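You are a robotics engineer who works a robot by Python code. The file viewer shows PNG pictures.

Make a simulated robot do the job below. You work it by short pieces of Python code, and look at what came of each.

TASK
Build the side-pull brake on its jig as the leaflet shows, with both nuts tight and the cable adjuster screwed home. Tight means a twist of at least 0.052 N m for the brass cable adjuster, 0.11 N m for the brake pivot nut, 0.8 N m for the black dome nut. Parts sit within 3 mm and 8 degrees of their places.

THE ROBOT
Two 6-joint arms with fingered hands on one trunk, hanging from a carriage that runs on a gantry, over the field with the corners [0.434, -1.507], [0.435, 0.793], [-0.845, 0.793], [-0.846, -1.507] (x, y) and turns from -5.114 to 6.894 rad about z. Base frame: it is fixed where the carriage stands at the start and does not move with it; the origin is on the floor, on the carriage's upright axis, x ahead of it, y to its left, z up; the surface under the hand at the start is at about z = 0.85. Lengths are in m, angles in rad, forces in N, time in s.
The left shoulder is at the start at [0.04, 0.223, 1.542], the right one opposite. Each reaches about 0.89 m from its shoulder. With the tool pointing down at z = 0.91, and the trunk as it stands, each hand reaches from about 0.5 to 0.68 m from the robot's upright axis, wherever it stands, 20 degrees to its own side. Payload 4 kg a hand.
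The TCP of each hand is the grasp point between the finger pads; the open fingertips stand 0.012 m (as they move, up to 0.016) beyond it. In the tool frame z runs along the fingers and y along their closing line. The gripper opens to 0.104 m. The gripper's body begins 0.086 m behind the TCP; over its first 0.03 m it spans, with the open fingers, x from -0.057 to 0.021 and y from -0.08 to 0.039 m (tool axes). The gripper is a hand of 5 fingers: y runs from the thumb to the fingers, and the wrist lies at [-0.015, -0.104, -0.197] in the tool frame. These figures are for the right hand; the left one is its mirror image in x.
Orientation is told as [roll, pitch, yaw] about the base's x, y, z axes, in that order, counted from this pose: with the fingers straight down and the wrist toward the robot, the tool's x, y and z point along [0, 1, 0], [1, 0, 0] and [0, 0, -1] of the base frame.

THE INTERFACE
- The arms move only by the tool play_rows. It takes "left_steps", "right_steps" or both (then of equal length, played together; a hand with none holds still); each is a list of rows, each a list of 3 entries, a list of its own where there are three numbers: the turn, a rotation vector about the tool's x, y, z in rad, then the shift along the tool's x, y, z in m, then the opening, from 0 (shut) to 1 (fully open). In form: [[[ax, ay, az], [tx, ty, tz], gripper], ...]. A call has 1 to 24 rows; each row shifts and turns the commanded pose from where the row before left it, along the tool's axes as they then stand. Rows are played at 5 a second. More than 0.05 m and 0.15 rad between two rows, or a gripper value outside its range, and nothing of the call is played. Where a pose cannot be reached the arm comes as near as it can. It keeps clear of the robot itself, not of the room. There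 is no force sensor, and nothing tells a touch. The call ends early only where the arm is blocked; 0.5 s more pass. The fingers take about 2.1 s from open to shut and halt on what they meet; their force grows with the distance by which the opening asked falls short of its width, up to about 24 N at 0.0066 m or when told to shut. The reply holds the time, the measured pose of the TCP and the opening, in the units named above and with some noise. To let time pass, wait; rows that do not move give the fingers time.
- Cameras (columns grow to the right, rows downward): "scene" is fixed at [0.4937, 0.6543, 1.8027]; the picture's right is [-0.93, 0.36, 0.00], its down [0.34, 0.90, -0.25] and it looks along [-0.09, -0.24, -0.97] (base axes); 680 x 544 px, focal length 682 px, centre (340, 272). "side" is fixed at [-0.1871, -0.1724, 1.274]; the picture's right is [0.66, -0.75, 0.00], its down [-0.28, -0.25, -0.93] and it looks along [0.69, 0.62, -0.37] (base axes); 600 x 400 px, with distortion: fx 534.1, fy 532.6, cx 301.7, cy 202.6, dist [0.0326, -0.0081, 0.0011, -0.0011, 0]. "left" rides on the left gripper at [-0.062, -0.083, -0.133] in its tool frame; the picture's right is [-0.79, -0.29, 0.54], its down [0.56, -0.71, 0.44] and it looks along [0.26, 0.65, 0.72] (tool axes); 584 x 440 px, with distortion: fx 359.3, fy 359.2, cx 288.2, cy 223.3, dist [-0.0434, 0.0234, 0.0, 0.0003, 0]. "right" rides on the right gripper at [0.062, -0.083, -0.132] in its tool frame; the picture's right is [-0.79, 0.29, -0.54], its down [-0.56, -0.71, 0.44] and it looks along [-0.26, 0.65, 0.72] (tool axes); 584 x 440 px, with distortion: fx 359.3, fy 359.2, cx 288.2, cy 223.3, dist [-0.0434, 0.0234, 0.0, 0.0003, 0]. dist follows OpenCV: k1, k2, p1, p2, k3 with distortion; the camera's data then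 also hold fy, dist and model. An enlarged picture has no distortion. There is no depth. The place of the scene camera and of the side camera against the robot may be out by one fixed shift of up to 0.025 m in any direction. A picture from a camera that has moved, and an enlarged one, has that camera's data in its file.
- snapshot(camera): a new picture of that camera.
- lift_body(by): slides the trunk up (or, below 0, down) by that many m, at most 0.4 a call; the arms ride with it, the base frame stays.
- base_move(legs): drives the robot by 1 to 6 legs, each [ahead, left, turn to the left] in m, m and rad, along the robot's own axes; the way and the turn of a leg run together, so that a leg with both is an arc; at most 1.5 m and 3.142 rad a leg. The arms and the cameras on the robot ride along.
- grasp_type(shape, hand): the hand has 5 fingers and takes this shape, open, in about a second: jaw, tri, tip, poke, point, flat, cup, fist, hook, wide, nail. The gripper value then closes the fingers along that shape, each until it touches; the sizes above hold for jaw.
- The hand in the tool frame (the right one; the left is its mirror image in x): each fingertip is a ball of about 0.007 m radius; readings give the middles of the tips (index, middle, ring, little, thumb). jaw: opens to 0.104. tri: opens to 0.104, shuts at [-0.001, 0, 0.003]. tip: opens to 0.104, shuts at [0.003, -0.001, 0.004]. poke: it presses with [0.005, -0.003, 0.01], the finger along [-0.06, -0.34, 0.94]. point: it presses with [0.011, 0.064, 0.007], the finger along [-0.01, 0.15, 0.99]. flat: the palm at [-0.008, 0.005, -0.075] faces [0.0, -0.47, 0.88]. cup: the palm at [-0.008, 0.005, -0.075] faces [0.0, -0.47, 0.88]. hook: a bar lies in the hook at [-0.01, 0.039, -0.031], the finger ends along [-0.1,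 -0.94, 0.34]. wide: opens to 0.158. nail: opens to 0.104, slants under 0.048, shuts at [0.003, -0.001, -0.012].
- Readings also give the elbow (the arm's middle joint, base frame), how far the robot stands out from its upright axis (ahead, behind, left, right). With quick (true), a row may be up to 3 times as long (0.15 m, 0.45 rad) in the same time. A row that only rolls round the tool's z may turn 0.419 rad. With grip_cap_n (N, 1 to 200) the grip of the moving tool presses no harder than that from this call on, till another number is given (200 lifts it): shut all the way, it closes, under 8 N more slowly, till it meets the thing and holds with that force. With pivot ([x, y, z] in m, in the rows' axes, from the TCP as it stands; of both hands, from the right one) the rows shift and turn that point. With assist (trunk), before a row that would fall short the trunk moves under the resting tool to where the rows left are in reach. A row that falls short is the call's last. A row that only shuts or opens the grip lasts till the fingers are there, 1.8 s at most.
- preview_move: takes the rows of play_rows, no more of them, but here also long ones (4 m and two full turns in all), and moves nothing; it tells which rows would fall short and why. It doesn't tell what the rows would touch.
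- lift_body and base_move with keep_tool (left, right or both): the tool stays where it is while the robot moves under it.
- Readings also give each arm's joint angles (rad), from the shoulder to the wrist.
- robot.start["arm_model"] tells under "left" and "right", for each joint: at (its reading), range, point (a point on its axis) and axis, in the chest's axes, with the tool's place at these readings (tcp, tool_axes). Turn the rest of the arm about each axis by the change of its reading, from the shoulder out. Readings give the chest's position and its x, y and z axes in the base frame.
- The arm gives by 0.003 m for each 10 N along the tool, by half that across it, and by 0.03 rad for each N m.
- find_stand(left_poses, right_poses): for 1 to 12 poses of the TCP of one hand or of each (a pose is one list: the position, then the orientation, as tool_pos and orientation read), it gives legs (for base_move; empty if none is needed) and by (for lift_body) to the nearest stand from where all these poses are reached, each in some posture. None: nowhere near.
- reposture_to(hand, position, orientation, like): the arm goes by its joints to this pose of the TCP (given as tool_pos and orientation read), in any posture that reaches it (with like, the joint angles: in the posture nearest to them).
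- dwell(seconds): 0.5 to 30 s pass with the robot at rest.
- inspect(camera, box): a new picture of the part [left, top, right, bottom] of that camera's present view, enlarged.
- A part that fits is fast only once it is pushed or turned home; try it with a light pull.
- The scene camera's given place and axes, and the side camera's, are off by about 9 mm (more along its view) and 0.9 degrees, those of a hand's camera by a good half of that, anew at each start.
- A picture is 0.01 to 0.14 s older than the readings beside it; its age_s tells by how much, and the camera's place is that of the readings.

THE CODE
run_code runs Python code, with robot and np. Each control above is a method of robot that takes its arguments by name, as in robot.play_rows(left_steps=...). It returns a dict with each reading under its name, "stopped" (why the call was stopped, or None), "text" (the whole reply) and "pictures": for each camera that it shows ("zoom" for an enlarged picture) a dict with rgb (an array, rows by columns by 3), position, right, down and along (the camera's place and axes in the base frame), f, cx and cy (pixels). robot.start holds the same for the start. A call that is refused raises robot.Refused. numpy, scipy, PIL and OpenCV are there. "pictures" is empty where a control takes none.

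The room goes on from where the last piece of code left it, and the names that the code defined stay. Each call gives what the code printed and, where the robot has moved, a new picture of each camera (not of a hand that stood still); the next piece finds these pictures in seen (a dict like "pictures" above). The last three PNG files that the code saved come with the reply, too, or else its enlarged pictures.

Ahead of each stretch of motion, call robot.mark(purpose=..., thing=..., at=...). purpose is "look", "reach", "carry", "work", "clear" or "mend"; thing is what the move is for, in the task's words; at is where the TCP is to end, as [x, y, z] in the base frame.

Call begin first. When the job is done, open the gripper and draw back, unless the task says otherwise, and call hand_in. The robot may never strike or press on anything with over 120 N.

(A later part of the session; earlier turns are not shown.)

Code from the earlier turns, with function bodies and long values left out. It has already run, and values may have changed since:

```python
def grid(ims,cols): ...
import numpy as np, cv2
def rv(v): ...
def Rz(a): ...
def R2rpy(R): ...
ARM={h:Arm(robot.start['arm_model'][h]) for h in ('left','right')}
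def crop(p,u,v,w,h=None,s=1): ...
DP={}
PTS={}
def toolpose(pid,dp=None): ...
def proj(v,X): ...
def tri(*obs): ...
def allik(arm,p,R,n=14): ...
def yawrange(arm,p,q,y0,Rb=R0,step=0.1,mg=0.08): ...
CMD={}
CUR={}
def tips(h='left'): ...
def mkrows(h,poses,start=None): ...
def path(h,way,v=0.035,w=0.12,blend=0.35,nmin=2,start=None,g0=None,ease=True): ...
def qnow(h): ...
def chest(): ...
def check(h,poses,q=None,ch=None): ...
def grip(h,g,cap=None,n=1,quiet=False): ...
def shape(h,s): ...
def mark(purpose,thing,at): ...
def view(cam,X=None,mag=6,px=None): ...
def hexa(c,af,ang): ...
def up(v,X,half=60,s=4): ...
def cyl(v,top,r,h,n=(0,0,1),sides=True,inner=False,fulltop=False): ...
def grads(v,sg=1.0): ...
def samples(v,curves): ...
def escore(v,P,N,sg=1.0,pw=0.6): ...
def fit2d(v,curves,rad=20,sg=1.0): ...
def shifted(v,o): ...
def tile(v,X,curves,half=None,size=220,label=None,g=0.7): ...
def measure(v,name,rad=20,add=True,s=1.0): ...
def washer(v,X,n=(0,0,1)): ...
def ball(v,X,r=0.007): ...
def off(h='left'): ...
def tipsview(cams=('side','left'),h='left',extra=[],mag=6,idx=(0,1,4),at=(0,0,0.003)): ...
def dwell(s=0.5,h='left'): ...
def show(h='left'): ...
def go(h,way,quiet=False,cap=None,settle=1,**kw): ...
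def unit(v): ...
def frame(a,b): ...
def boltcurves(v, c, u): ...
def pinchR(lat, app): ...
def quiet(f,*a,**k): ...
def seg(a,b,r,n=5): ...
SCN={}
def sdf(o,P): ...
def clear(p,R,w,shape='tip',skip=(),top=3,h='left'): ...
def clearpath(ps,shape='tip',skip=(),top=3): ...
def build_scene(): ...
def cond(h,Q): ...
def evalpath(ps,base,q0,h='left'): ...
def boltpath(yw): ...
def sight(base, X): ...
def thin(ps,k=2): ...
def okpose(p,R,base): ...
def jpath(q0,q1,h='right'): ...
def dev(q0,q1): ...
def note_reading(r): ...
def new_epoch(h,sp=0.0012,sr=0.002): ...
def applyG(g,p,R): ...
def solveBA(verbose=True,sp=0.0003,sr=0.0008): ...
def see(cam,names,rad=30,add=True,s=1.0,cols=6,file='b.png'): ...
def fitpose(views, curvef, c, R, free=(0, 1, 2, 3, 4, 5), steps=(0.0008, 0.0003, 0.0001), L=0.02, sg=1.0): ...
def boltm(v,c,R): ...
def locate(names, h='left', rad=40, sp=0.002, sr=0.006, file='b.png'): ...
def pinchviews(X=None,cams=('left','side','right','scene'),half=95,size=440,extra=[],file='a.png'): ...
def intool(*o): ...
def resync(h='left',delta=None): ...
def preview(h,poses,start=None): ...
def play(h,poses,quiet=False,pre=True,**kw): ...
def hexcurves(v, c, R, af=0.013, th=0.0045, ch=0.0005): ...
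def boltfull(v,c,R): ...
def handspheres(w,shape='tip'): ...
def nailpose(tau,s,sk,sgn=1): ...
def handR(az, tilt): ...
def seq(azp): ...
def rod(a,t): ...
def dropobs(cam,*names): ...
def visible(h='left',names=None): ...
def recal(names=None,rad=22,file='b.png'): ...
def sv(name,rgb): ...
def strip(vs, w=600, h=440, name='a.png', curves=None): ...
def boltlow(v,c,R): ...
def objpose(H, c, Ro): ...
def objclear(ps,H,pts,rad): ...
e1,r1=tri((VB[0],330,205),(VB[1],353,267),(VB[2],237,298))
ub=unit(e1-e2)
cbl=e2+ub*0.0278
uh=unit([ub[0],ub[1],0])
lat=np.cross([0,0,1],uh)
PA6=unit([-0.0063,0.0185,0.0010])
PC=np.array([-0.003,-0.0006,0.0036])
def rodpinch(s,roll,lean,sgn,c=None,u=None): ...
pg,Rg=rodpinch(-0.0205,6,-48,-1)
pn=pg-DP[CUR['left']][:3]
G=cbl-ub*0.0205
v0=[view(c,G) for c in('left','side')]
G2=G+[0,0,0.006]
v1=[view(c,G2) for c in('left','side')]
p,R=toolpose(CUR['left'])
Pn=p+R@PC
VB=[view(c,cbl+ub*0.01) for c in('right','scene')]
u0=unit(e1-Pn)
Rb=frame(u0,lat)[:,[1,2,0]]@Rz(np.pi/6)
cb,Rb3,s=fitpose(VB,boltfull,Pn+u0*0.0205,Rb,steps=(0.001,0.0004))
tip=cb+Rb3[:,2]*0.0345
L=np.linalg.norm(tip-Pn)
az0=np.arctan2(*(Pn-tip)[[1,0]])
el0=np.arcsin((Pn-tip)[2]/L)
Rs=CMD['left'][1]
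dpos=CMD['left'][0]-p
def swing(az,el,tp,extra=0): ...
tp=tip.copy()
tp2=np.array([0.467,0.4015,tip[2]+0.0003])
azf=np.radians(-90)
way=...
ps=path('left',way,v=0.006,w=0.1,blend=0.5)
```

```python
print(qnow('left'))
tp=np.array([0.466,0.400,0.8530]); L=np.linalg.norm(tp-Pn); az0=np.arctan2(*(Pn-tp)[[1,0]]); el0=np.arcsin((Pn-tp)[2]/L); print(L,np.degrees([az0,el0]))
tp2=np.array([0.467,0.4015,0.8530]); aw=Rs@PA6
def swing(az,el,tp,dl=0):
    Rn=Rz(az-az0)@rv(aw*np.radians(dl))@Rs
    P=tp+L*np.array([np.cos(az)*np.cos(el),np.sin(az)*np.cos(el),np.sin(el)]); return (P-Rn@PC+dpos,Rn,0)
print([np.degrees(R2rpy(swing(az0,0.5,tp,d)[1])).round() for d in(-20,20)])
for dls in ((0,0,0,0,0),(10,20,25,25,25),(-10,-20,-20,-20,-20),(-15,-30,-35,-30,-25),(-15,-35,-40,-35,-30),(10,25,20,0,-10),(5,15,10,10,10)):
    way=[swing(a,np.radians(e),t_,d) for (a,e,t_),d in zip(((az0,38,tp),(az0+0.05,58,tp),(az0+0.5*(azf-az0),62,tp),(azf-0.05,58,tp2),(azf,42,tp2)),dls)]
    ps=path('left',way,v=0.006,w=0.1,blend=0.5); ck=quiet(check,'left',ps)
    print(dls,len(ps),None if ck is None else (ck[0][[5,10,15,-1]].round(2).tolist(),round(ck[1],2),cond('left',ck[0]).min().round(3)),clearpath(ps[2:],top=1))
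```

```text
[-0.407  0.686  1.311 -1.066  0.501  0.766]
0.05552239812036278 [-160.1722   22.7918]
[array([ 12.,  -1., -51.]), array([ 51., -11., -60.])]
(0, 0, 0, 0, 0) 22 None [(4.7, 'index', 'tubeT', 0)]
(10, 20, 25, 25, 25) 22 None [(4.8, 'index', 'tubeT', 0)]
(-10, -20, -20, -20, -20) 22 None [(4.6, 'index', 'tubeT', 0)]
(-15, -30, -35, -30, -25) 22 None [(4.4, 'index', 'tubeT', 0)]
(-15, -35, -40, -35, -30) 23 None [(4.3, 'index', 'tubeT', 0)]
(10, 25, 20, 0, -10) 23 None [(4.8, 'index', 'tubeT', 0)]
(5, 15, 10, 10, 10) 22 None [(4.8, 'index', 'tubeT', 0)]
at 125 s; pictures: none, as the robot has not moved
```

```python
w1_=[swing(az0,np.radians(38),tp),swing(az0+0.03,np.radians(56),tp)]
psA=path('left',w1_,v=0.006,w=0.1,blend=0.5); qA=check('left',psA)[0][-1]; print(qA)
c0,Rc0=chest()
for dz in (0.06,0.1,0.14):
  q=qA.copy(); okk=True
  for f in np.linspace(0,1,11):
    q,ok=ARM['left'].ik(Rc0.T@(psA[-1][0]-c0-[0,0,dz*f]),Rc0.T@psA[-1][1],q); okk&=ok
  for dls in ((0,0,0,0),(10,12,12,12),(15,22,22,20)):
    way=[swing(a,np.radians(e),t_,d) for (a,e,t_),d in zip(((az0+0.5*(azf-az0),62,tp),(azf-0.05,58,tp2),(azf,42,tp2),(azf,19,tp2)),dls)]
    ps=path('left',way,v=0.006,w=0.1,blend=0.5,start=psA[-1][:2]); ck=quiet(check,'left',ps,q=q,ch=(c0+[0,0,dz],Rc0))
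    print(dz,okk,q.round(2),dls,None if ck is None else (ck[0][[5,10,-1]].round(2).tolist(),round(ck[1],2),cond('left',ck[0]).min().round(3)),clearpath(ps,top=2))
```

```text
[-0.3924  0.7432  1.3568 -1.1308  0.4751  0.9148]
0.06 True [-0.27  0.6   1.12 -1.09  0.56  0.68] (0, 0, 0, 0) None [(-1.0, 'index', 'wrench', 19), (3.1, 'index', 'trayA', 19)]
0.06 True [-0.27  0.6   1.12 -1.09  0.56  0.68] (10, 12, 12, 12) None [(-2.2, 'index', 'wrench', 19), (2.9, 'index', 'trayA', 19)]
0.06 True [-0.27  0.6   1.12 -1.09  0.56  0.68] (15, 22, 22, 20) None [(-3.1, 'index', 'wrench', 20), (2.8, 'index', 'trayA', 20)]
0.1 True [-0.18  0.51  0.93 -1.03  0.61  0.5 ] (0, 0, 0, 0) None [(-1.0, 'index', 'wrench', 19), (3.1, 'index', 'trayA', 19)]
0.1 True [-0.18  0.51  0.93 -1.03  0.61  0.5 ] (10, 12, 12, 12) None [(-2.2, 'index', 'wrench', 19), (2.9, 'index', 'trayA', 19)]
0.1 True [-0.18  0.51  0.93 -1.03  0.61  0.5 ] (15, 22, 22, 20) None [(-3.1, 'index', 'wrench', 20), (2.8, 'index', 'trayA', 20)]
0.14 True [-0.06  0.45  0.67 -0.96  0.69  0.29] (0, 0, 0, 0) None [(-1.0, 'index', 'wrench', 19), (3.1, 'index', 'trayA', 19)]
0.14 True [-0.06  0.45  0.67 -0.96  0.69  0.29] (10, 12, 12, 12) None [(-2.2, 'index', 'wrench', 19), (2.9, 'index', 'trayA', 19)]
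0.14 True [-0.06  0.45  0.67 -0.96  0.69  0.29] (15, 22, 22, 20) None [(-3.1, 'index', 'wrench', 20), (2.8, 'index', 'trayA', 20)]
at 125 s; pictures: none, as the robot has not moved
```

```python
AL=ARM['left']
def tochest(p,R):
    c,Rc=chest(); return Rc.T@(p-c),Rc.T@R
def fkoff():
    # model error at the present pose, so that FK paths join the commanded pose
    c,Rc=chest(); p,R=AL.fk(qnow('left')); return CMD['left'][0]-(c+Rc@p),CMD['left'][1]@(Rc@R).T
def wristpath(q0,q1,P,n,pt):
    # wrist joints go linearly from q0 to q1 while tool point pt follows P(f)
    c,Rc=chest(); out=[]; q=q0.copy(); Q=[]
    for f in np.linspace(0,1,n+1)[1:]:
        g=f*f*(3-2*f); q[3:]=q0[3:]+(q1-q0)[3:]*g
        for it in range(20):
            p,R,J=AL.jac(q); x=p+R@pt; e=Rc.T@(P(g)-c)-x; Jp=J[:3,:3]+np.cross(J[3:,:3].T,R@pt).T; q[:3]+=np.linalg.solve(Jp,e)
            if np.linalg.norm(e)<1e-6: break
        p,R=AL.fk(q); out.append((c+Rc@p,Rc@R,0)); Q.append(q.copy())
    return out,np.array(Q)
tp2=np.array([0.4645,0.4015,0.8530]); azf=np.radians(-92)
for dl in (0,-10,-20):
    pf,Rf,_=swing(azf,np.radians(80),tp2,dl)
    print(dl,np.degrees(R2rpy(Rf)).round(),(Rf@PA6).round(2),[q.round(2) for q in allik(AL,*tochest(pf,Rf),20)])
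pA,RA,_=swing(az0,np.radians(78),tp); qA=check('left',path('left',[(pA,RA,0)],v=0.004))[0][-1]; print(qA)
pf,Rf,_=swing(azf,np.radians(80),tp2,-10); qF=min(allik(AL,*tochest(pf,Rf),20),key=lambda q:np.abs(q-qA).sum())
P0=pA+RA@PC; P1=pf+Rf@PC
psB,QB=wristpath(qA,qF,lambda g:P0+(P1-P0)*g+[0,0,0.006*np.sin(np.pi*g)],14,PC)
for (p_,R_,_),q in zip(psB,QB): print(np.degrees(R2rpy(R_)).round(),(R_@PA6).round(2),q.round(2))
```

```text
0 [32. -7. 13.] [ 0.99 -0.02 -0.1 ] [array([-0.17,  0.21,  1.6 , -0.61, -0.86,  0.43])]
-10 [22. -4. 15.] [ 0.99 -0.02 -0.1 ] [array([-0.17,  0.29,  1.67, -0.33, -0.93,  0.39])]
-20 [12. -1. 17.] [ 0.99 -0.02 -0.1 ] [array([-0.17,  0.38,  1.71, -0.07, -0.97,  0.4 ])]
[-0.3271  0.7564  1.3103 -1.1617  0.5406  0.9355]
[ 32.  -7. -54.] [ 0.37 -0.92 -0.1 ] [-0.33  0.75  1.32 -1.15  0.52  0.93]
[ 33.  -8. -52.] [ 0.41 -0.91 -0.09] [-0.35  0.74  1.34 -1.12  0.46  0.91]
[ 35.  -9. -48.] [ 0.48 -0.88 -0.07] [-0.38  0.71  1.38 -1.06  0.37  0.87]
[ 36. -11. -42.] [ 0.56 -0.82 -0.04] [-0.4   0.67  1.42 -1.    0.25  0.83]
[ 37. -14. -35.] [ 0.67 -0.75 -0.  ] [-0.42  0.61  1.46 -0.92  0.11  0.78]
[ 36. -16. -26.] [ 0.77 -0.64  0.04] [-0.42  0.54  1.51 -0.84 -0.04  0.72]
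[ 34. -18. -17.] [ 0.86 -0.51  0.07] [-0.4   0.46  1.56 -0.75 -0.19  0.66]
[ 31. -17.  -7.] [ 0.92 -0.37  0.08] [-0.37  0.4   1.6  -0.66 -0.35  0.6 ]
[ 28. -16.   0.] [ 0.96 -0.25  0.07] [-0.33  0.35  1.63 -0.57 -0.5   0.55]
[ 26. -13.   6.] [ 0.99 -0.16  0.04] [-0.29  0.32  1.66 -0.5  -0.64  0.5 ]
[ 24. -10.  11.] [ 1.   -0.09 -0.01] [-0.24  0.3   1.67 -0.43 -0.75  0.45]
[23. -7. 13.] [ 1.   -0.05 -0.06] [-0.21  0.29  1.67 -0.38 -0.85  0.42]
[22. -5. 15.] [ 1.   -0.02 -0.09] [-0.18  0.29  1.67 -0.35 -0.91  0.4 ]
[22. -4. 15.] [ 0.99 -0.02 -0.1 ] [-0.17  0.29  1.67 -0.33 -0.93  0.39]
at 125 s; pictures: none, as the robot has not moved
```

```python
psA=path('left',[swing(az0,np.radians(40),tp),swing(az0,np.radians(60),tp-[0,0,0.0005]),(pA,RA,0)],v=0.007,w=0.1,blend=0.5)
print(len(psA),clearpath(psA+psB))
mark('mend','brake centre bolt',psB[-1][0])
play('left',psA+psB+[psB[-1]]*2); print(tips(),qnow('left'))
p,R=toolpose(CUR['left']); Pn=p+R@PC
VB=strip([view(c,Pn-[0,0,0.027],4 if c=='left' else 6) for c in('side','right','scene')],curves=lambda v:[Pn,tp2])
```

```text
10 [(3.6, 'index', 'tubeT', 1), (6.0, 'thumb', 'deck', 2), (8.5, 'index', 'trayA', 0)]
Traceback (most recent call last):
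  File "code88", line 5, in <module>
    play('left',psA+psB+[psB[-1]]*2); print(tips(),qnow('left'))
    ~~~~^^^^^^^^^^^^^^^^^^^^^^^^^^^^
Refused: row 16 steps farther than a row can; nothing moved
at 125 s; pictures: scene, side
```

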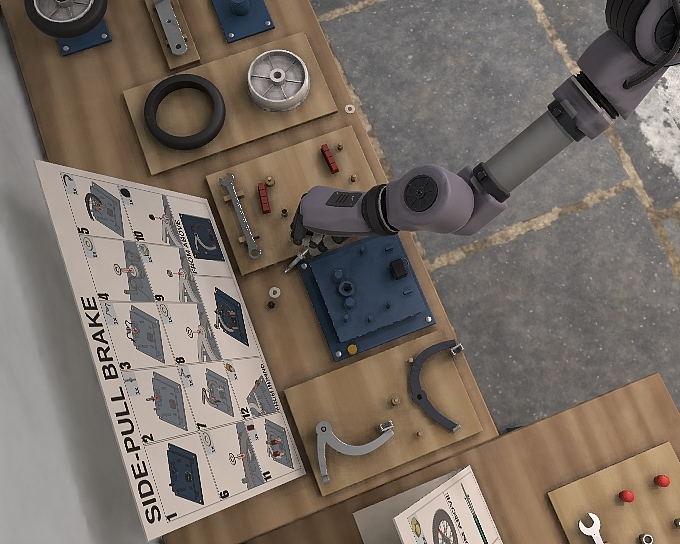

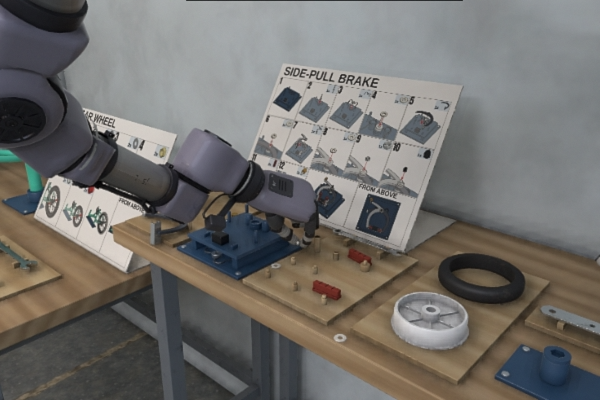

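```python
psB,QB=wristpath(qA,qF,lambda g:P0+(P1-P0)*g+[0,0,0.006*np.sin(np.pi*g)],18,PC)
mark('mend','brake centre bolt',psB[-1][0])
play('left',psA,quiet=True); print(tips()[[0,4]])
play('left',psB+[psB[-1]]*2); print(tips()[[0,4]],qnow('left'))
p,R=toolpose(CUR['left']); Pn=p+R@PC
VB=strip([view(c,Pn-[0,0,0.027],4 if c=='left' else 6) for c in('side','right','scene')],curves=lambda v:[Pn,tp2])
```

```text
[[-0.0056  0.0069  0.0042]
 [ 0.0013 -0.0094  0.0025]]
left57 t 131.7 cmd [0.464  0.3933 0.9122] rpy [21.9 -4.2 15.4] w 0.0 | read-cmd [-0.  -0.9  0.3] fk-cmd [ 1.1 -1.4  0.8] rot [ 1. -3.  0.] 
[[-0.006   0.0068  0.0045]
 [ 0.0004 -0.009   0.0025]] [-0.169  0.283  1.658 -0.342 -0.916  0.394]
at 132 s; pictures: scene, left, side, a.png
```

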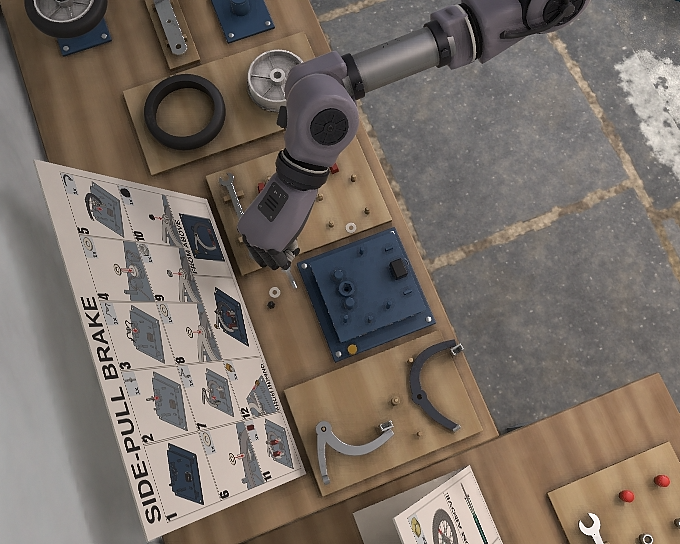

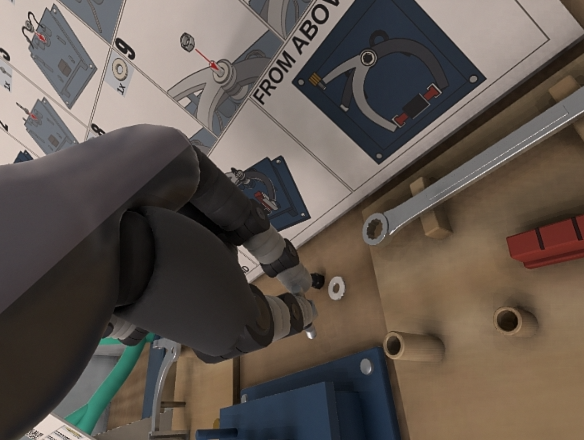

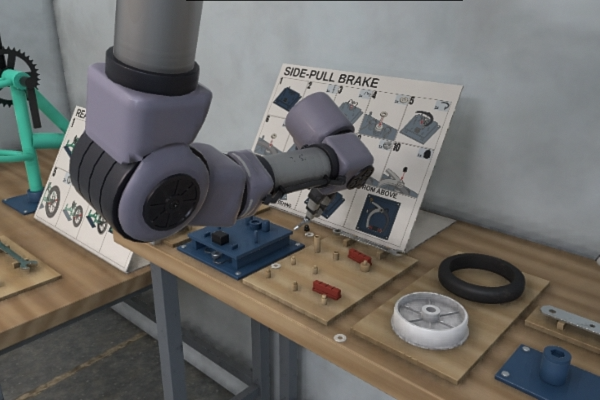

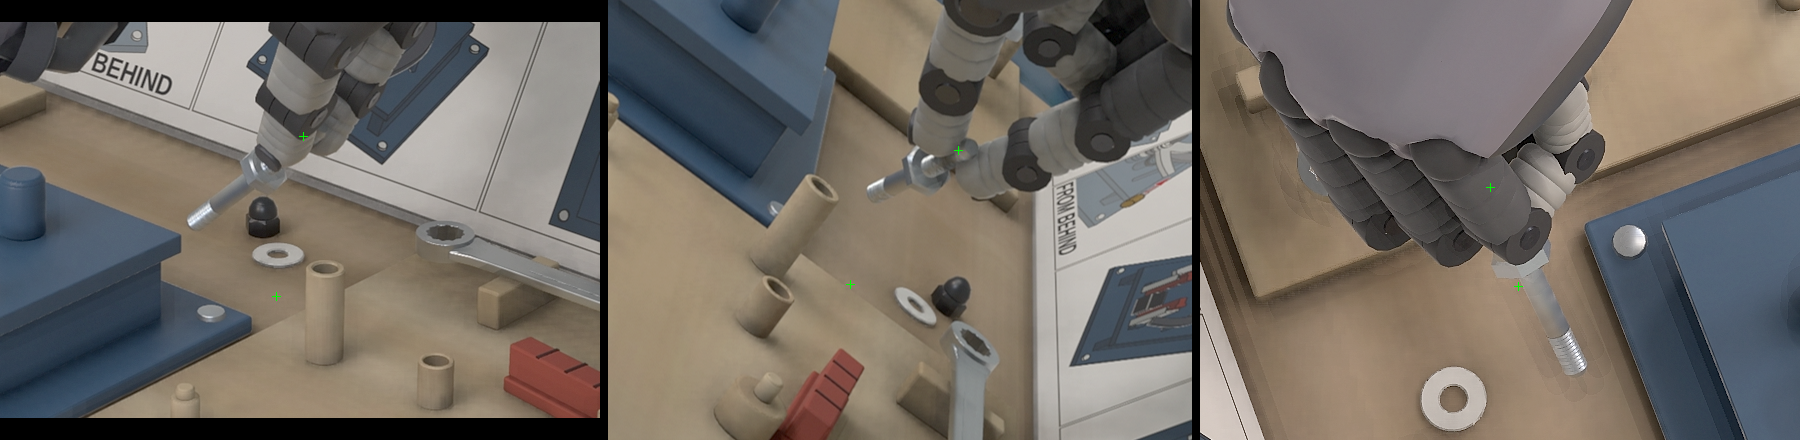

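```python
e1,r1=tri((VB[0],193,224),(VB[1],274,195),(VB[2],376,368)); u=unit(e1-Pn); print(e1,r1,np.linalg.norm(e1-Pn),u,np.degrees(np.arctan2(u[1],u[0])))
Rb=frame(u,np.array([1.,0,0]))[:,[1,2,0]]; best=max((fitpose(VB,boltfull,e1-u*0.0345,Rb@Rz(a),steps=(0.0008,0.0003)) for a in (0,0.26,0.52,0.78)),key=lambda o:o[2])
cb,Rb3,_=best; u=Rb3[:,2]; print(cb,u,(Pn-cb)@u,np.linalg.norm(np.cross(Pn-cb,u)))
sv('b.png',grid([tile(v,cb,boltfull(v,cb,Rb3),size=360,half=hf) for v,hf in zip(VB,(110,100,150))],3))
azr=np.arctan2(u[1],u[0]); sP=(Pn-cb)@u; Pr=cb+u*sP
Rn=Rz(np.radians(86)-azr)@CMD['left'][1]; PCr=R.T@(Pr-p)
uf=np.array([np.cos(np.radians(86))*np.cos(0.24),np.sin(np.radians(86))*np.cos(0.24),-np.sin(0.24)])
cf=np.array([0.4650,0.3675,0.8662]); Pf=cf+uf*sP; pf=Pf-Rn@PCr; print(Pf,clear(pf,Rn,0.012))
ps=path('left',[(pf+[0,0.004,0.034],Rn,0),(pf+[0,0,0.015],Rn,0),(pf,Rn,0)],v=0.007,blend=0.5); print(len(ps),clearpath(ps))
mark('mend','brake centre bolt',pf)
play('left',ps+[ps[-1]]*2); print(tips()[[0,4]])
VB=strip([view(c,cf+[0,0.005,0],4 if c=='left' else 6) for c in('side','right','scene')],curves=lambda v:[cf,cf+uf*0.0345])
```

```text
[0.4592 0.4299 0.8698] [0.34 0.25 0.19] 0.05397271997338909 [-0.0909  0.7062 -0.7021] 97.3375075557226
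[0.4627 0.4056 0.8933] [-0.1028  0.7275 -0.6783] -0.019926280491852376 0.0012502210214637396
[0.4636 0.3482 0.8709] [(0.4, 'index', 'wrench'), (1.2, 'thumb', 'tubeT'), (4.5, 'index', 'trayA')]
13 [(4.1, 'index', 'trayA', 12), (4.3, 'index', 'wrench', 12), (4.3, 'thumb', 'tubeT', 12)]
left58 t 134.8 cmd [0.4634 0.3505 0.8763] rpy [21.9 -4.1  3.2] w 0.0 | read-cmd [-0.3 -1.   0.3] fk-cmd [-0.8 -1.2  0.5] rot [-1. -0. -2.] 
[[-0.0061  0.0062  0.0043]
 [ 0.0005 -0.0084  0.0032]]
at 135 s; pictures: scene, left, side, b.png, a.png
```

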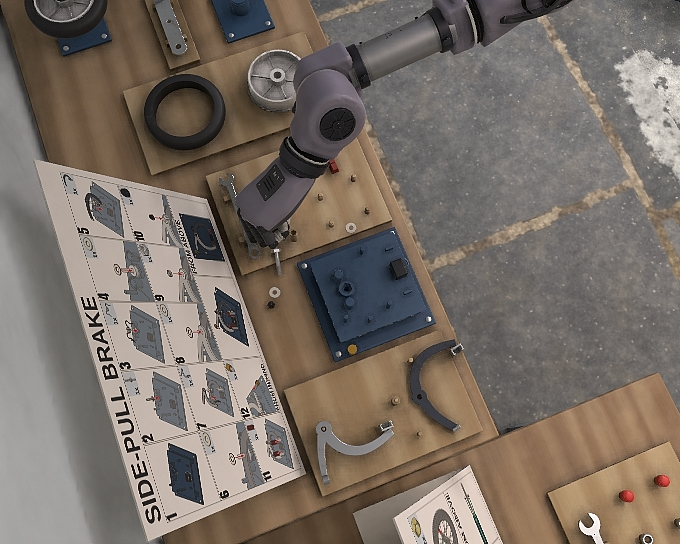

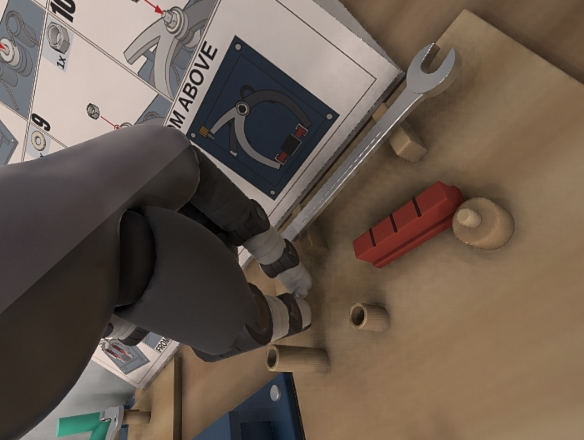

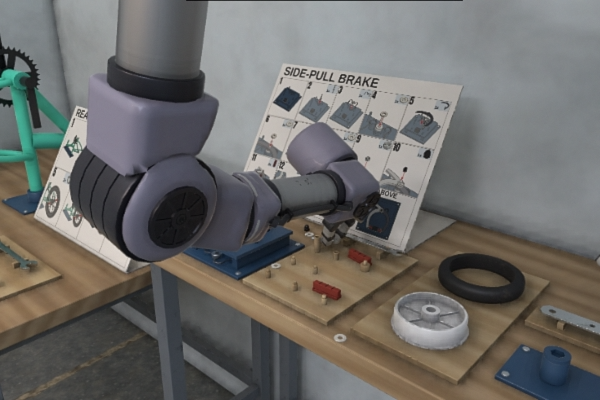

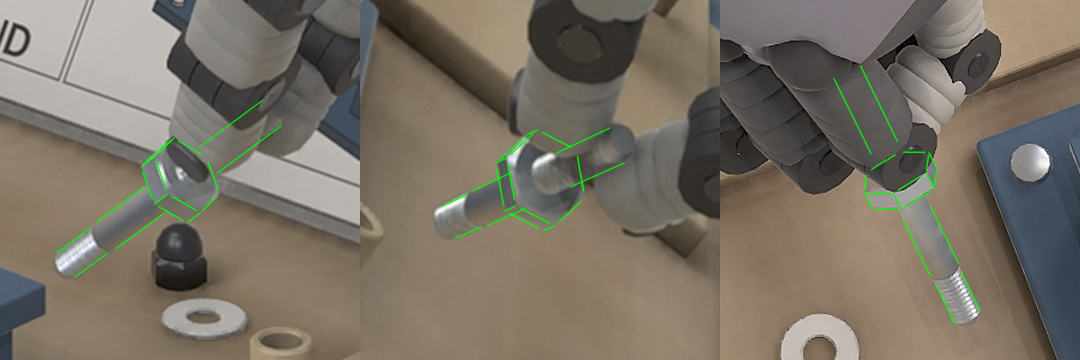

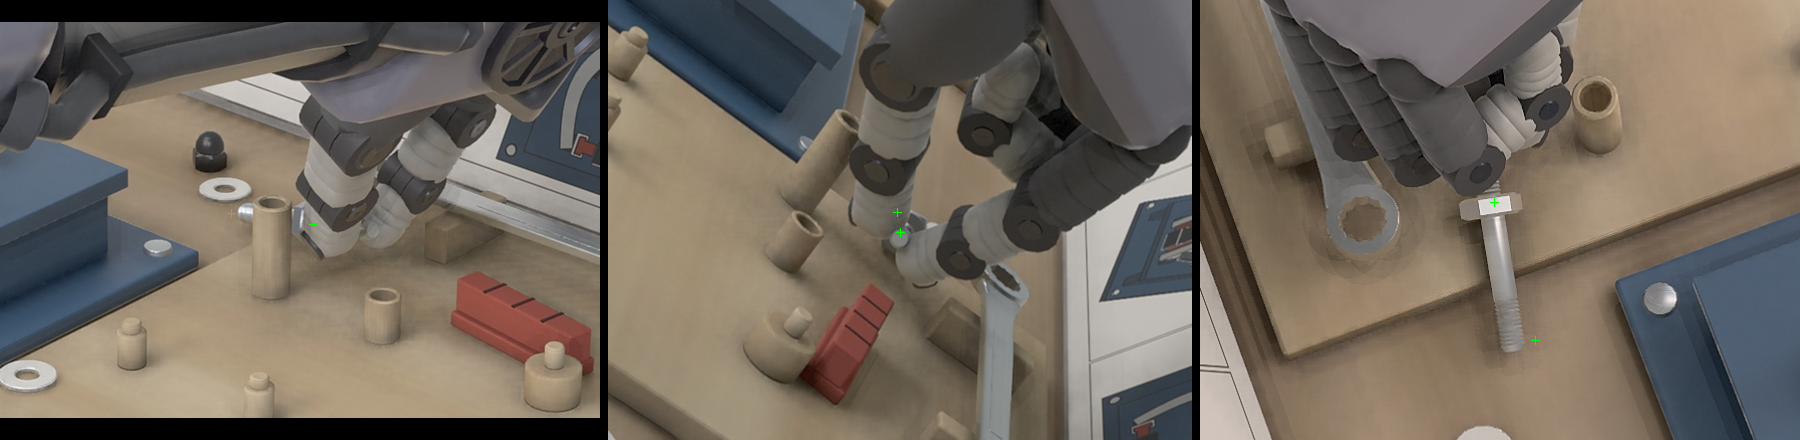

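```python
p,R=CMD['left']
mark('mend','brake centre bolt',[0.468,0.385,0.92])
ps=[(p,R,0.11)]*3+path('left',[(p+[0,-0.003,0.022],R,0.11),([0.468,0.38,0.92],handR(0.05,0.0),0.11)],v=0.012,g0=0.11)
play('left',ps+[ps[-1]]*2); print(tips()[[0,4]])
recal()
VB=[view(c,cf+[0,0.005,0],4 if c=='left' else 6) for c in('side','right','left')]
uf=np.array([np.cos(np.radians(76))*np.cos(0.24),np.sin(np.radians(76))*np.cos(0.24),-np.sin(0.24)])
cb,Rb3,s=fitpose(VB,boltfull,cf,frame(uf,np.array([1.,0,0]))[:,[1,2,0]],steps=(0.001,0.0004,0.0002)); ub=Rb3[:,2]; print(cb,ub,np.degrees(np.arctan2(ub[1],ub[0])))
sv('a.png',grid([tile(v,cb,boltfull(v,cb,Rb3),size=440,half=hf) for v,hf in zip(VB,(120,100,260))],3))
```

```text
left59 t 138.4 cmd [0.468 0.38  0.92 ] rpy [0.1 0.2 3.1] w 0.0136 | read-cmd [ 1.3 -1.   0.6] fk-cmd [ 1.2 -0.7  1.5] rot [2. 3. 4.] 
[[-0.0073  0.012   0.0036]
 [-0.0005 -0.0134  0.0033]]
['tube', 'tubeT', 'ring']
rms 0.68 n 151 boss [0.395  0.4625 0.8954] [0.4 0.4 0.5]
leftcam [-4.9 -3.8 -6.2 -2.6 13.  -5.8] [0.3 0.3 0.5 1.1 1.1 1.9] G {('left', 3): array([-0. , -0.4, -0.1, -0.5, -0.6,  0.1])} dp [ 0.7 -0.   0.4 -0.1 -0.3  0.6]
[0.464  0.3679 0.8667] [ 0.2648  0.9409 -0.2113] 74.27860509278108
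at 138 s; pictures: scene, left, side, b.png, a.png
```

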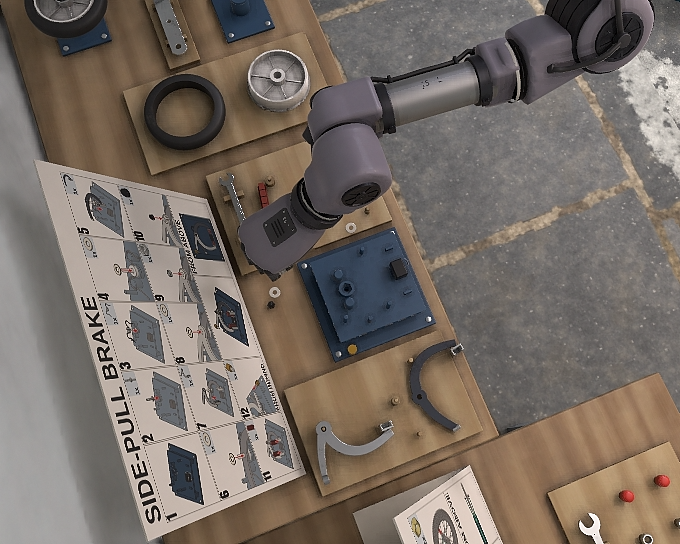

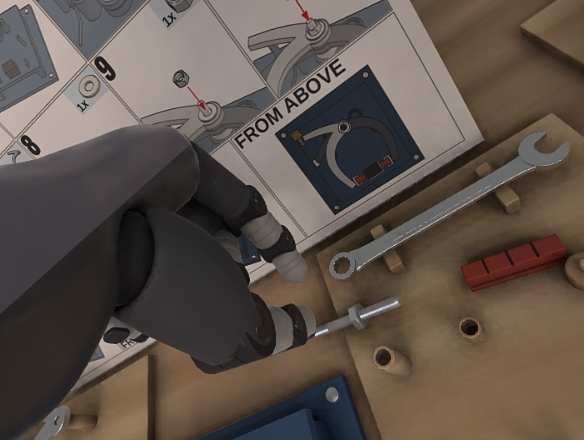

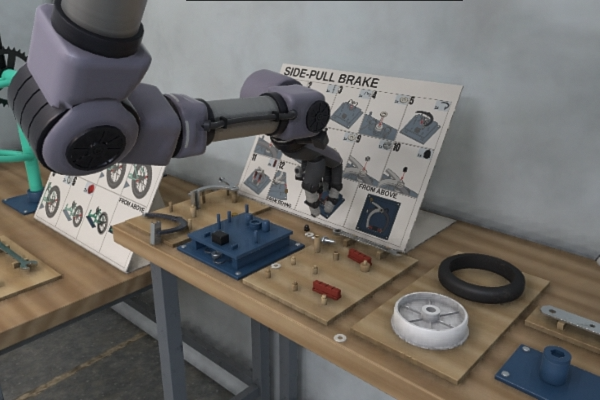

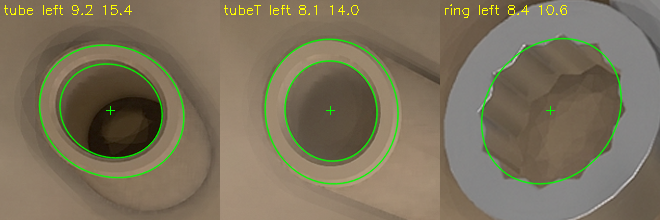

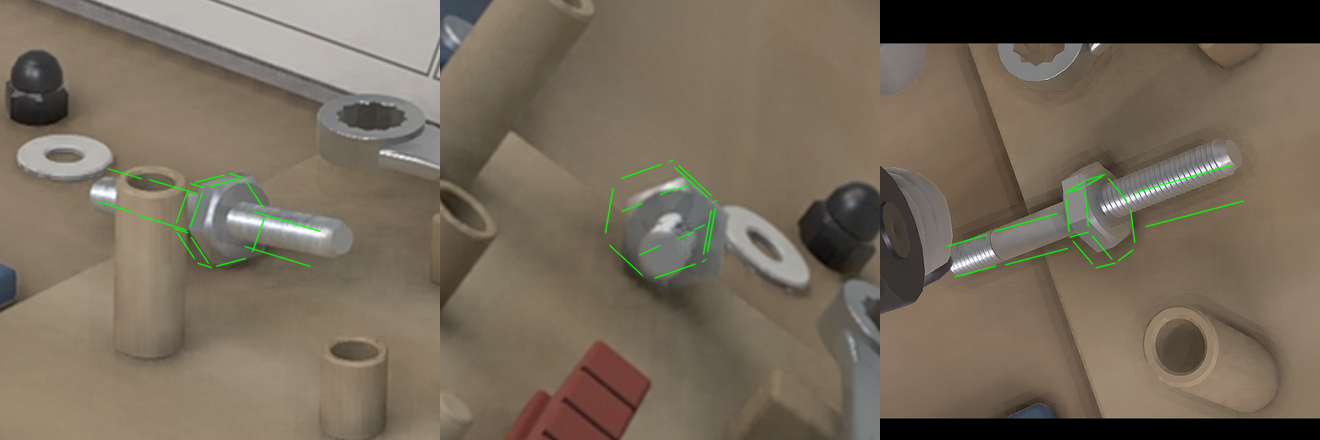

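```python
def tview(v,X,half,size):
    vv={k:x for k,x in v.items() if not isinstance(k,tuple)}; u,w=proj(v,X); return crop(vv,u,w,size,size,size/2/half)
TV=[tview(v,cb,hf,440) for v,hf in zip(VB,(120,100,260))]
e2,r2=tri((TV[0],342,240),(TV[1],224,262),(TV[2],351,157)); c_,r1=tri((TV[0],230,220),(TV[1],233,232),(TV[2],218,205)); print(e2,r2,c_,r1,np.linalg.norm(e2-c_))
u=unit(c_-e2)
cb,Rb3,s=fitpose(VB,boltfull,e2+u*0.0278,frame(u,np.array([1.,0,0]))[:,[1,2,0]],steps=(0.0006,0.0003,0.0002)); ub=Rb3[:,2]; print(cb,ub,np.degrees(np.arctan2(ub[1],ub[0])))
sv('a.png',grid([tile(v,cb,boltfull(v,cb,Rb3),size=440,half=hf) for v,hf in zip(VB,(120,100,260))],3))
SCN['w1']=('cyl',*PTS['w1'][:2],0.008,PTS['w1'][2]); SCN['dome']=('cyl',0.507,0.435,0.006,0.862)
SCN['wrench']=('cap',[0.495,0.35,0.871],[0.495,0.245,0.871],0.005); SCN['ring']=('cyl',*PTS['ring'][:2],0.0087,PTS['ring'][2])
for s in(0.024,0.026,0.028):
  for lean in(30,40,50):
    for roll in (-5,0,5):
        p,R=rodpinch(s,roll,lean,-1,cb,ub); print(s,lean,roll,(cb+ub*s).round(4),np.degrees(R2rpy(R)).round(),clear(p,R,0.011,top=2))
```

```text
[0.462  0.3423 0.8721] [0.31 0.47 0.75] [0.4663 0.3675 0.8663] [0.36 0.23 0.35] 0.026160959453245158
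[0.4662 0.3674 0.8671] [ 0.1778  0.9638 -0.1986] 79.54676445973473
0.024 30 -5 [0.4705 0.3906 0.8624] [-42.   6.   6.] [(-0.1, 'index', 'trayA'), (0.8, 'thumb', 'trayA')]
0.024 30 0 [0.4705 0.3906 0.8624] [-40.  10.   6.] [(-1.0, 'index', 'trayA'), (1.4, 'thumb', 'trayA')]
0.024 30 5 [0.4705 0.3906 0.8624] [-39.  15.   5.] [(-1.7, 'index', 'trayA'), (2.1, 'thumb', 'trayA')]
0.024 40 -5 [0.4705 0.3906 0.8624] [-52.   8.   4.] [(-2.6, 'palm', 'post4'), (-2.1, 'little', 'table')]
0.024 40 0 [0.4705 0.3906 0.8624] [-50.  13.   4.] [(-2.4, 'little', 'table'), (-1.0, 'index', 'trayA')]
0.024 40 5 [0.4705 0.3906 0.8624] [-49.  18.   3.] [(-2.7, 'little', 'table'), (-1.8, 'middle', 'dome')]
0.024 50 -5 [0.4705 0.3906 0.8624] [-61.  10.   2.] [(-16.6, 'little', 'table'), (-12.2, 'wrist', 'post4')]
0.024 50 0 [0.4705 0.3906 0.8624] [-60.  15.   1.] [(-16.9, 'little', 'table'), (-9.2, 'ring', 'table')]
0.024 50 5 [0.4705 0.3906 0.8624] [-59.  20.   1.] [(-17.1, 'little', 'table'), (-11.1, 'middle', 'dome')]
0.026 30 -5 [0.4709 0.3925 0.862 ] [-42.   6.   6.] [(1.3, 'index', 'trayA'), (1.9, 'thumb', 'table')]
0.026 30 0 [0.4709 0.3925 0.862 ] [-40.  10.   6.] [(0.6, 'index', 'trayA'), (3.0, 'thumb', 'table')]
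0.026 30 5 [0.4709 0.3925 0.862 ] [-39.  15.   5.] [(0.0, 'index', 'trayA'), (1.9, 'index', 'table')]
0.026 40 -5 [0.4709 0.3925 0.862 ] [-52.   8.   4.] [(-2.5, 'little', 'table'), (-1.5, 'wrist', 'post4')]
0.026 40 0 [0.4709 0.3925 0.862 ] [-50.  13.   4.] [(-2.8, 'little', 'table'), (-0.0, 'middle', 'dome')]
0.026 40 5 [0.4709 0.3925 0.862 ] [-49.  18.   3.] [(-3.1, 'little', 'table'), (-2.2, 'middle', 'dome')]
0.026 50 -5 [0.4709 0.3925 0.862 ] [-61.  10.   2.] [(-17.0, 'little', 'table'), (-10.9, 'wrist', 'post4')]
0.026 50 0 [0.4709 0.3925 0.862 ] [-60.  15.   1.] [(-17.3, 'little', 'table'), (-9.6, 'ring', 'table')]
0.026 50 5 [0.4709 0.3925 0.862 ] [-59.  20.   1.] [(-17.5, 'little', 'table'), (-11.5, 'middle', 'dome')]
0.028 30 -5 [0.4712 0.3944 0.8616] [-42.   6.   6.] [(1.5, 'thumb', 'table'), (2.9, 'index', 'trayA')]
0.028 30 0 [0.4712 0.3944 0.8616] [-40.  10.   6.] [(2.3, 'index', 'trayA'), (2.6, 'thumb', 'table')]
0.028 30 5 [0.4712 0.3944 0.8616] [-39.  15.   5.] [(1.5, 'index', 'table'), (1.8, 'index', 'trayA')]
0.028 40 -5 [0.4712 0.3944 0.8616] [-52.   8.   4.] [(-2.9, 'little', 'table'), (-1.3, 'wrist', 'post4')]
0.028 40 0 [0.4712 0.3944 0.8616] [-50.  13.   4.] [(-3.2, 'little', 'table'), (-0.4, 'middle', 'dome')]
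0.028 40 5 [0.4712 0.3944 0.8616] [-49.  18.   3.] [(-3.5, 'little', 'table'), (-2.6, 'middle', 'dome')]
0.028 50 -5 [0.4712 0.3944 0.8616] [-61.  10.   2.] [(-17.4, 'little', 'table'), (-9.5, 'wrist', 'post4')]
0.028 50 0 [0.4712 0.3944 0.8616] [-60.  15.   1.] [(-17.6, 'little', 'table'), (-10.0, 'ring', 'table')]
0.028 50 5 [0.4712 0.3944 0.8616] [-59.  20.   1.] [(-17.9, 'little', 'table'), (-11.3, 'ring', 'table')]
at 138 s; pictures: a.png
```

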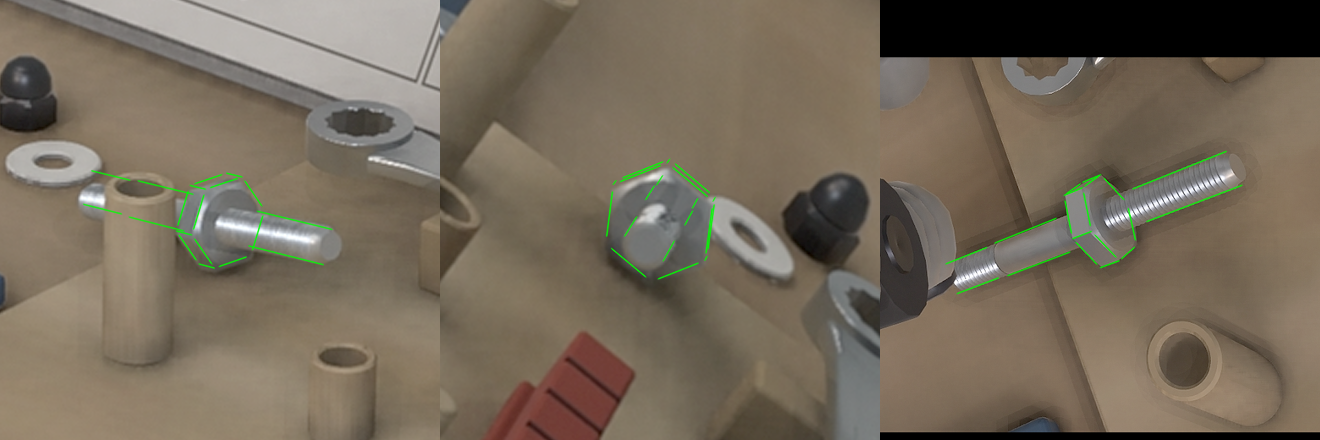

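```python
ub=unit([0.172,0.957,-0.235]); cb=np.array([0.4663,0.3675,0.8660]); Rb3=frame(ub,Rb3[:,0])[:,[1,2,0]]
sv('a.png',grid([tile(v,cb,boltfull(v,cb,Rb3),size=440,half=hf) for v,hf in zip(VB,(120,100,260))],3))
for lean in(0,10,20,28):
    pg,Rg=rodpinch(0.027,2,lean,-1,cb,ub)
    ps=path('left',[(pg+[0,0.004,0.025],Rg,0.11),(pg,Rg,0.11)],v=0.012); ck=quiet(check,'left',ps)
    print(lean,np.degrees(R2rpy(Rg)).round(),None if ck is None else (ck[0][-1].round(2),cond('left',ck[0]).min().round(3)),clear(pg,Rg,0.011))
```

```text
0 [-13.   3.   8.] (array([-0.1 ,  0.59,  1.46,  0.81, -0.78,  0.04]), np.float64(0.09)) [(0.5, 'thumb', 'table'), (0.6, 'index', 'table'), (0.8, 'index', 'trayA')]
10 [-23.   7.   8.] (array([-0.04,  0.64,  1.35,  1.1 , -0.84, -0.08]), np.float64(0.081)) [(0.5, 'index', 'table'), (0.8, 'index', 'trayA'), (0.8, 'thumb', 'table')]
20 [-32.  10.   7.] (array([ 0.06,  0.66,  1.16,  1.35, -0.95, -0.22]), np.float64(0.071)) [(0.4, 'index', 'table'), (0.8, 'index', 'trayA'), (1.0, 'thumb', 'table')]
28 [-40.  12.   6.] (array([ 0.18,  0.66,  0.94,  1.5 , -1.06, -0.35]), np.float64(0.055)) [(0.3, 'index', 'table'), (0.8, 'index', 'trayA'), (1.1, 'thumb', 'table')]
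at 138 s; pictures: a.png
```

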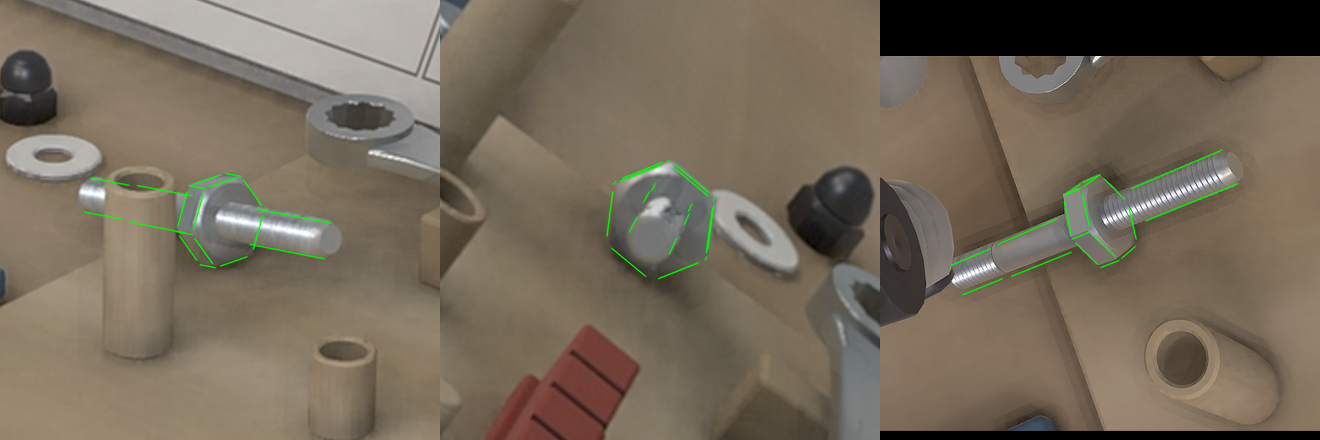

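```python
cb=cb+[0.0002,0,0.0002]
pg,Rg=rodpinch(0.0272,2,22,-1,cb,ub); G=cb+ub*0.0272
mark('mend','brake centre bolt',pg)
go('left',[(pg+[0,0.006,0.03],Rg,0.11),(pg+[0,0.002,0.012],Rg,0.11)],v=0.012,settle=2,cap=200)
recal(file=None)
pn=pg-DP[CUR['left']][:3]; dp0=DP[CUR['left']].copy()
go('left',[(pn,Rg,0.11)],v=0.005,settle=2); DP[CUR['left']]=dp0; print(tips()[[0,4]])
p,R=toolpose(CUR['left'])
vv=pinchviews(X=G,half=80,cams=('left','side','right'),size=500,extra=[lambda v:[np.linspace(p+R@(PC-PA6*0.02),p+R@(PC+PA6*0.02),3),np.linspace(cb,cb+ub*0.0345,3)]])
```

```text
left60 t 140.7 cmd [0.4715 0.4001 0.873 ] rpy [-34.2  10.3   6.4] w 0.0136 | read-cmd [ 0.  -1.9  0. ] fk-cmd [-0.2 -1.7  0.7] rot [ 0. -1. -3.] 
['tube', 'tubeT', 'ring']
rms 0.68 n 154 boss [0.3947 0.4624 0.8949] [0.4 0.4 0.5]
leftcam [-5.3 -3.7 -5.9 -2.2 13.  -7.5] [0.3 0.3 0.5 1.1 1.1 1.7] G {('left', 3): array([-0.2, -0.6,  0.1, -0.5, -0.3, -0. ])} dp [ 0.1 -0.7  0.6 -0.1  0.1 -0. ]
left61 t 142.4 cmd [0.4714 0.3988 0.8603] rpy [-34.2  10.3   6.4] w 0.0105 | read-cmd [1.5 0.2 0.7] fk-cmd [ 0.  -0.8  1. ] rot [ 0. -1. -3.] 
[[-0.0058  0.0109  0.0034]
 [-0.0005 -0.0134  0.0033]]
at 142 s; pictures: scene, left, side, a.png
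```

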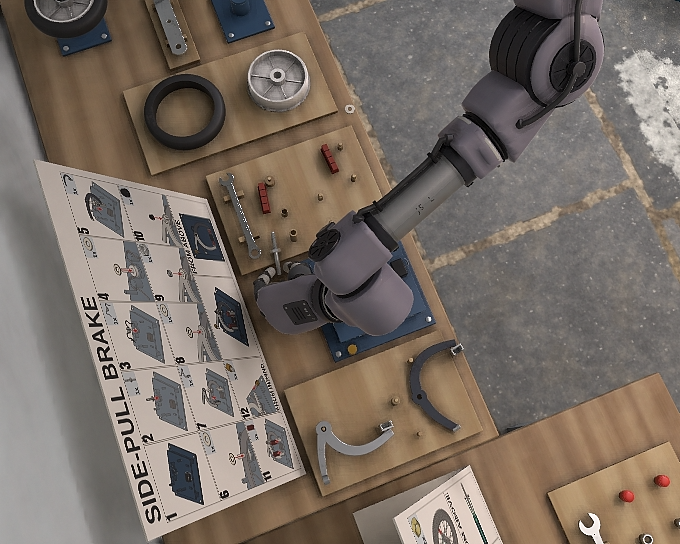

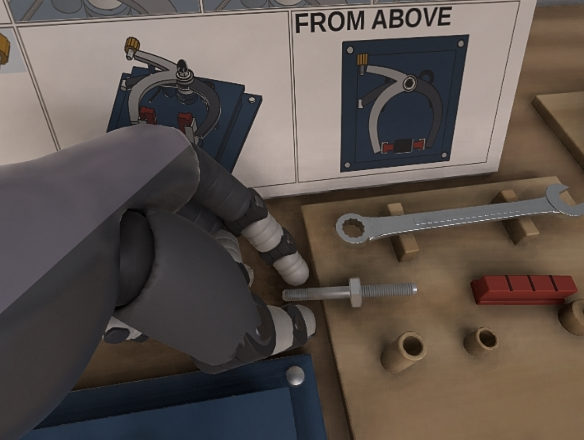

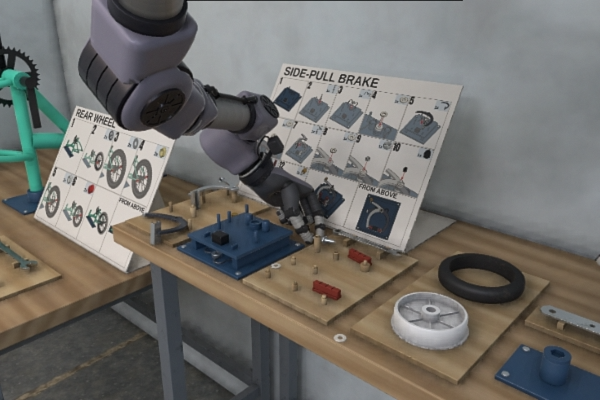

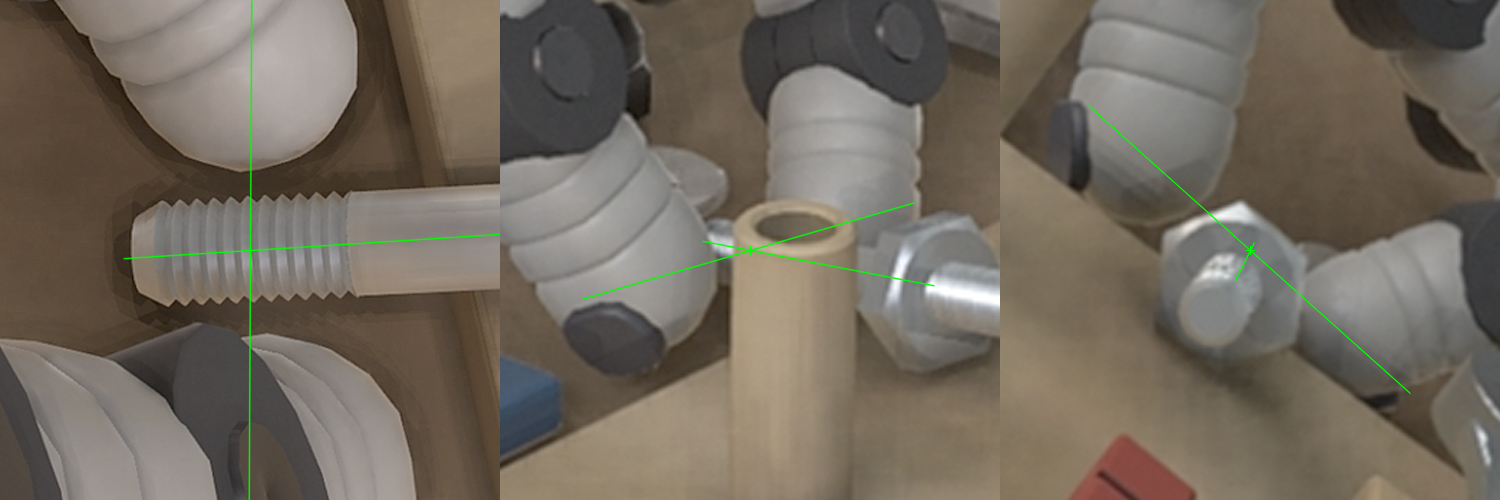

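```python
mark('carry','brake centre bolt',CMD['left'][0]+[0,0,0.012])
grip('left',0,cap=6,n=2); print(tips()[[0,4]])
v0=view('left',G)
p,R=CMD['left']; go('left',[(p+[0,0,0.012],R,0)],v=0.004,settle=2); DP[CUR['left']]=dp0; print(tips()[[0,4]])
G2=G+[0,0,0.012]; v1=[view(c,G2) for c in('left','side','right')]
sv('a.png',grid([tile(v0,G,[G],half=220,size=440)]+[tile(v,G2,[G2],half=hf,size=440) for v,hf in zip(v1,(220,110,90))],4))
```

```text
left62 t 143.8 cmd [0.4714 0.3988 0.8603] rpy [-34.2  10.4   6.4] w 0.0001 | read-cmd [ 0.9 -0.  -0.3] fk-cmd [ 0.3 -0.6  1.4] rot [ 0.  1. -3.] 
[[-0.0063  0.0062  0.0043]
 [ 0.0001 -0.0103  0.003 ]]
left63 t 145.5 cmd [0.4714 0.3988 0.8723] rpy [-34.2  10.4   6.4] w 0.0 | read-cmd [-0.7 -0.1 -0. ] fk-cmd [-0.2 -0.6  0.3] rot [ 0.  1. -3.] 
[[-0.0057  0.0057  0.0047]
 [ 0.0001 -0.0103  0.003 ]]
at 146 s; pictures: scene, left, side, a.png
```

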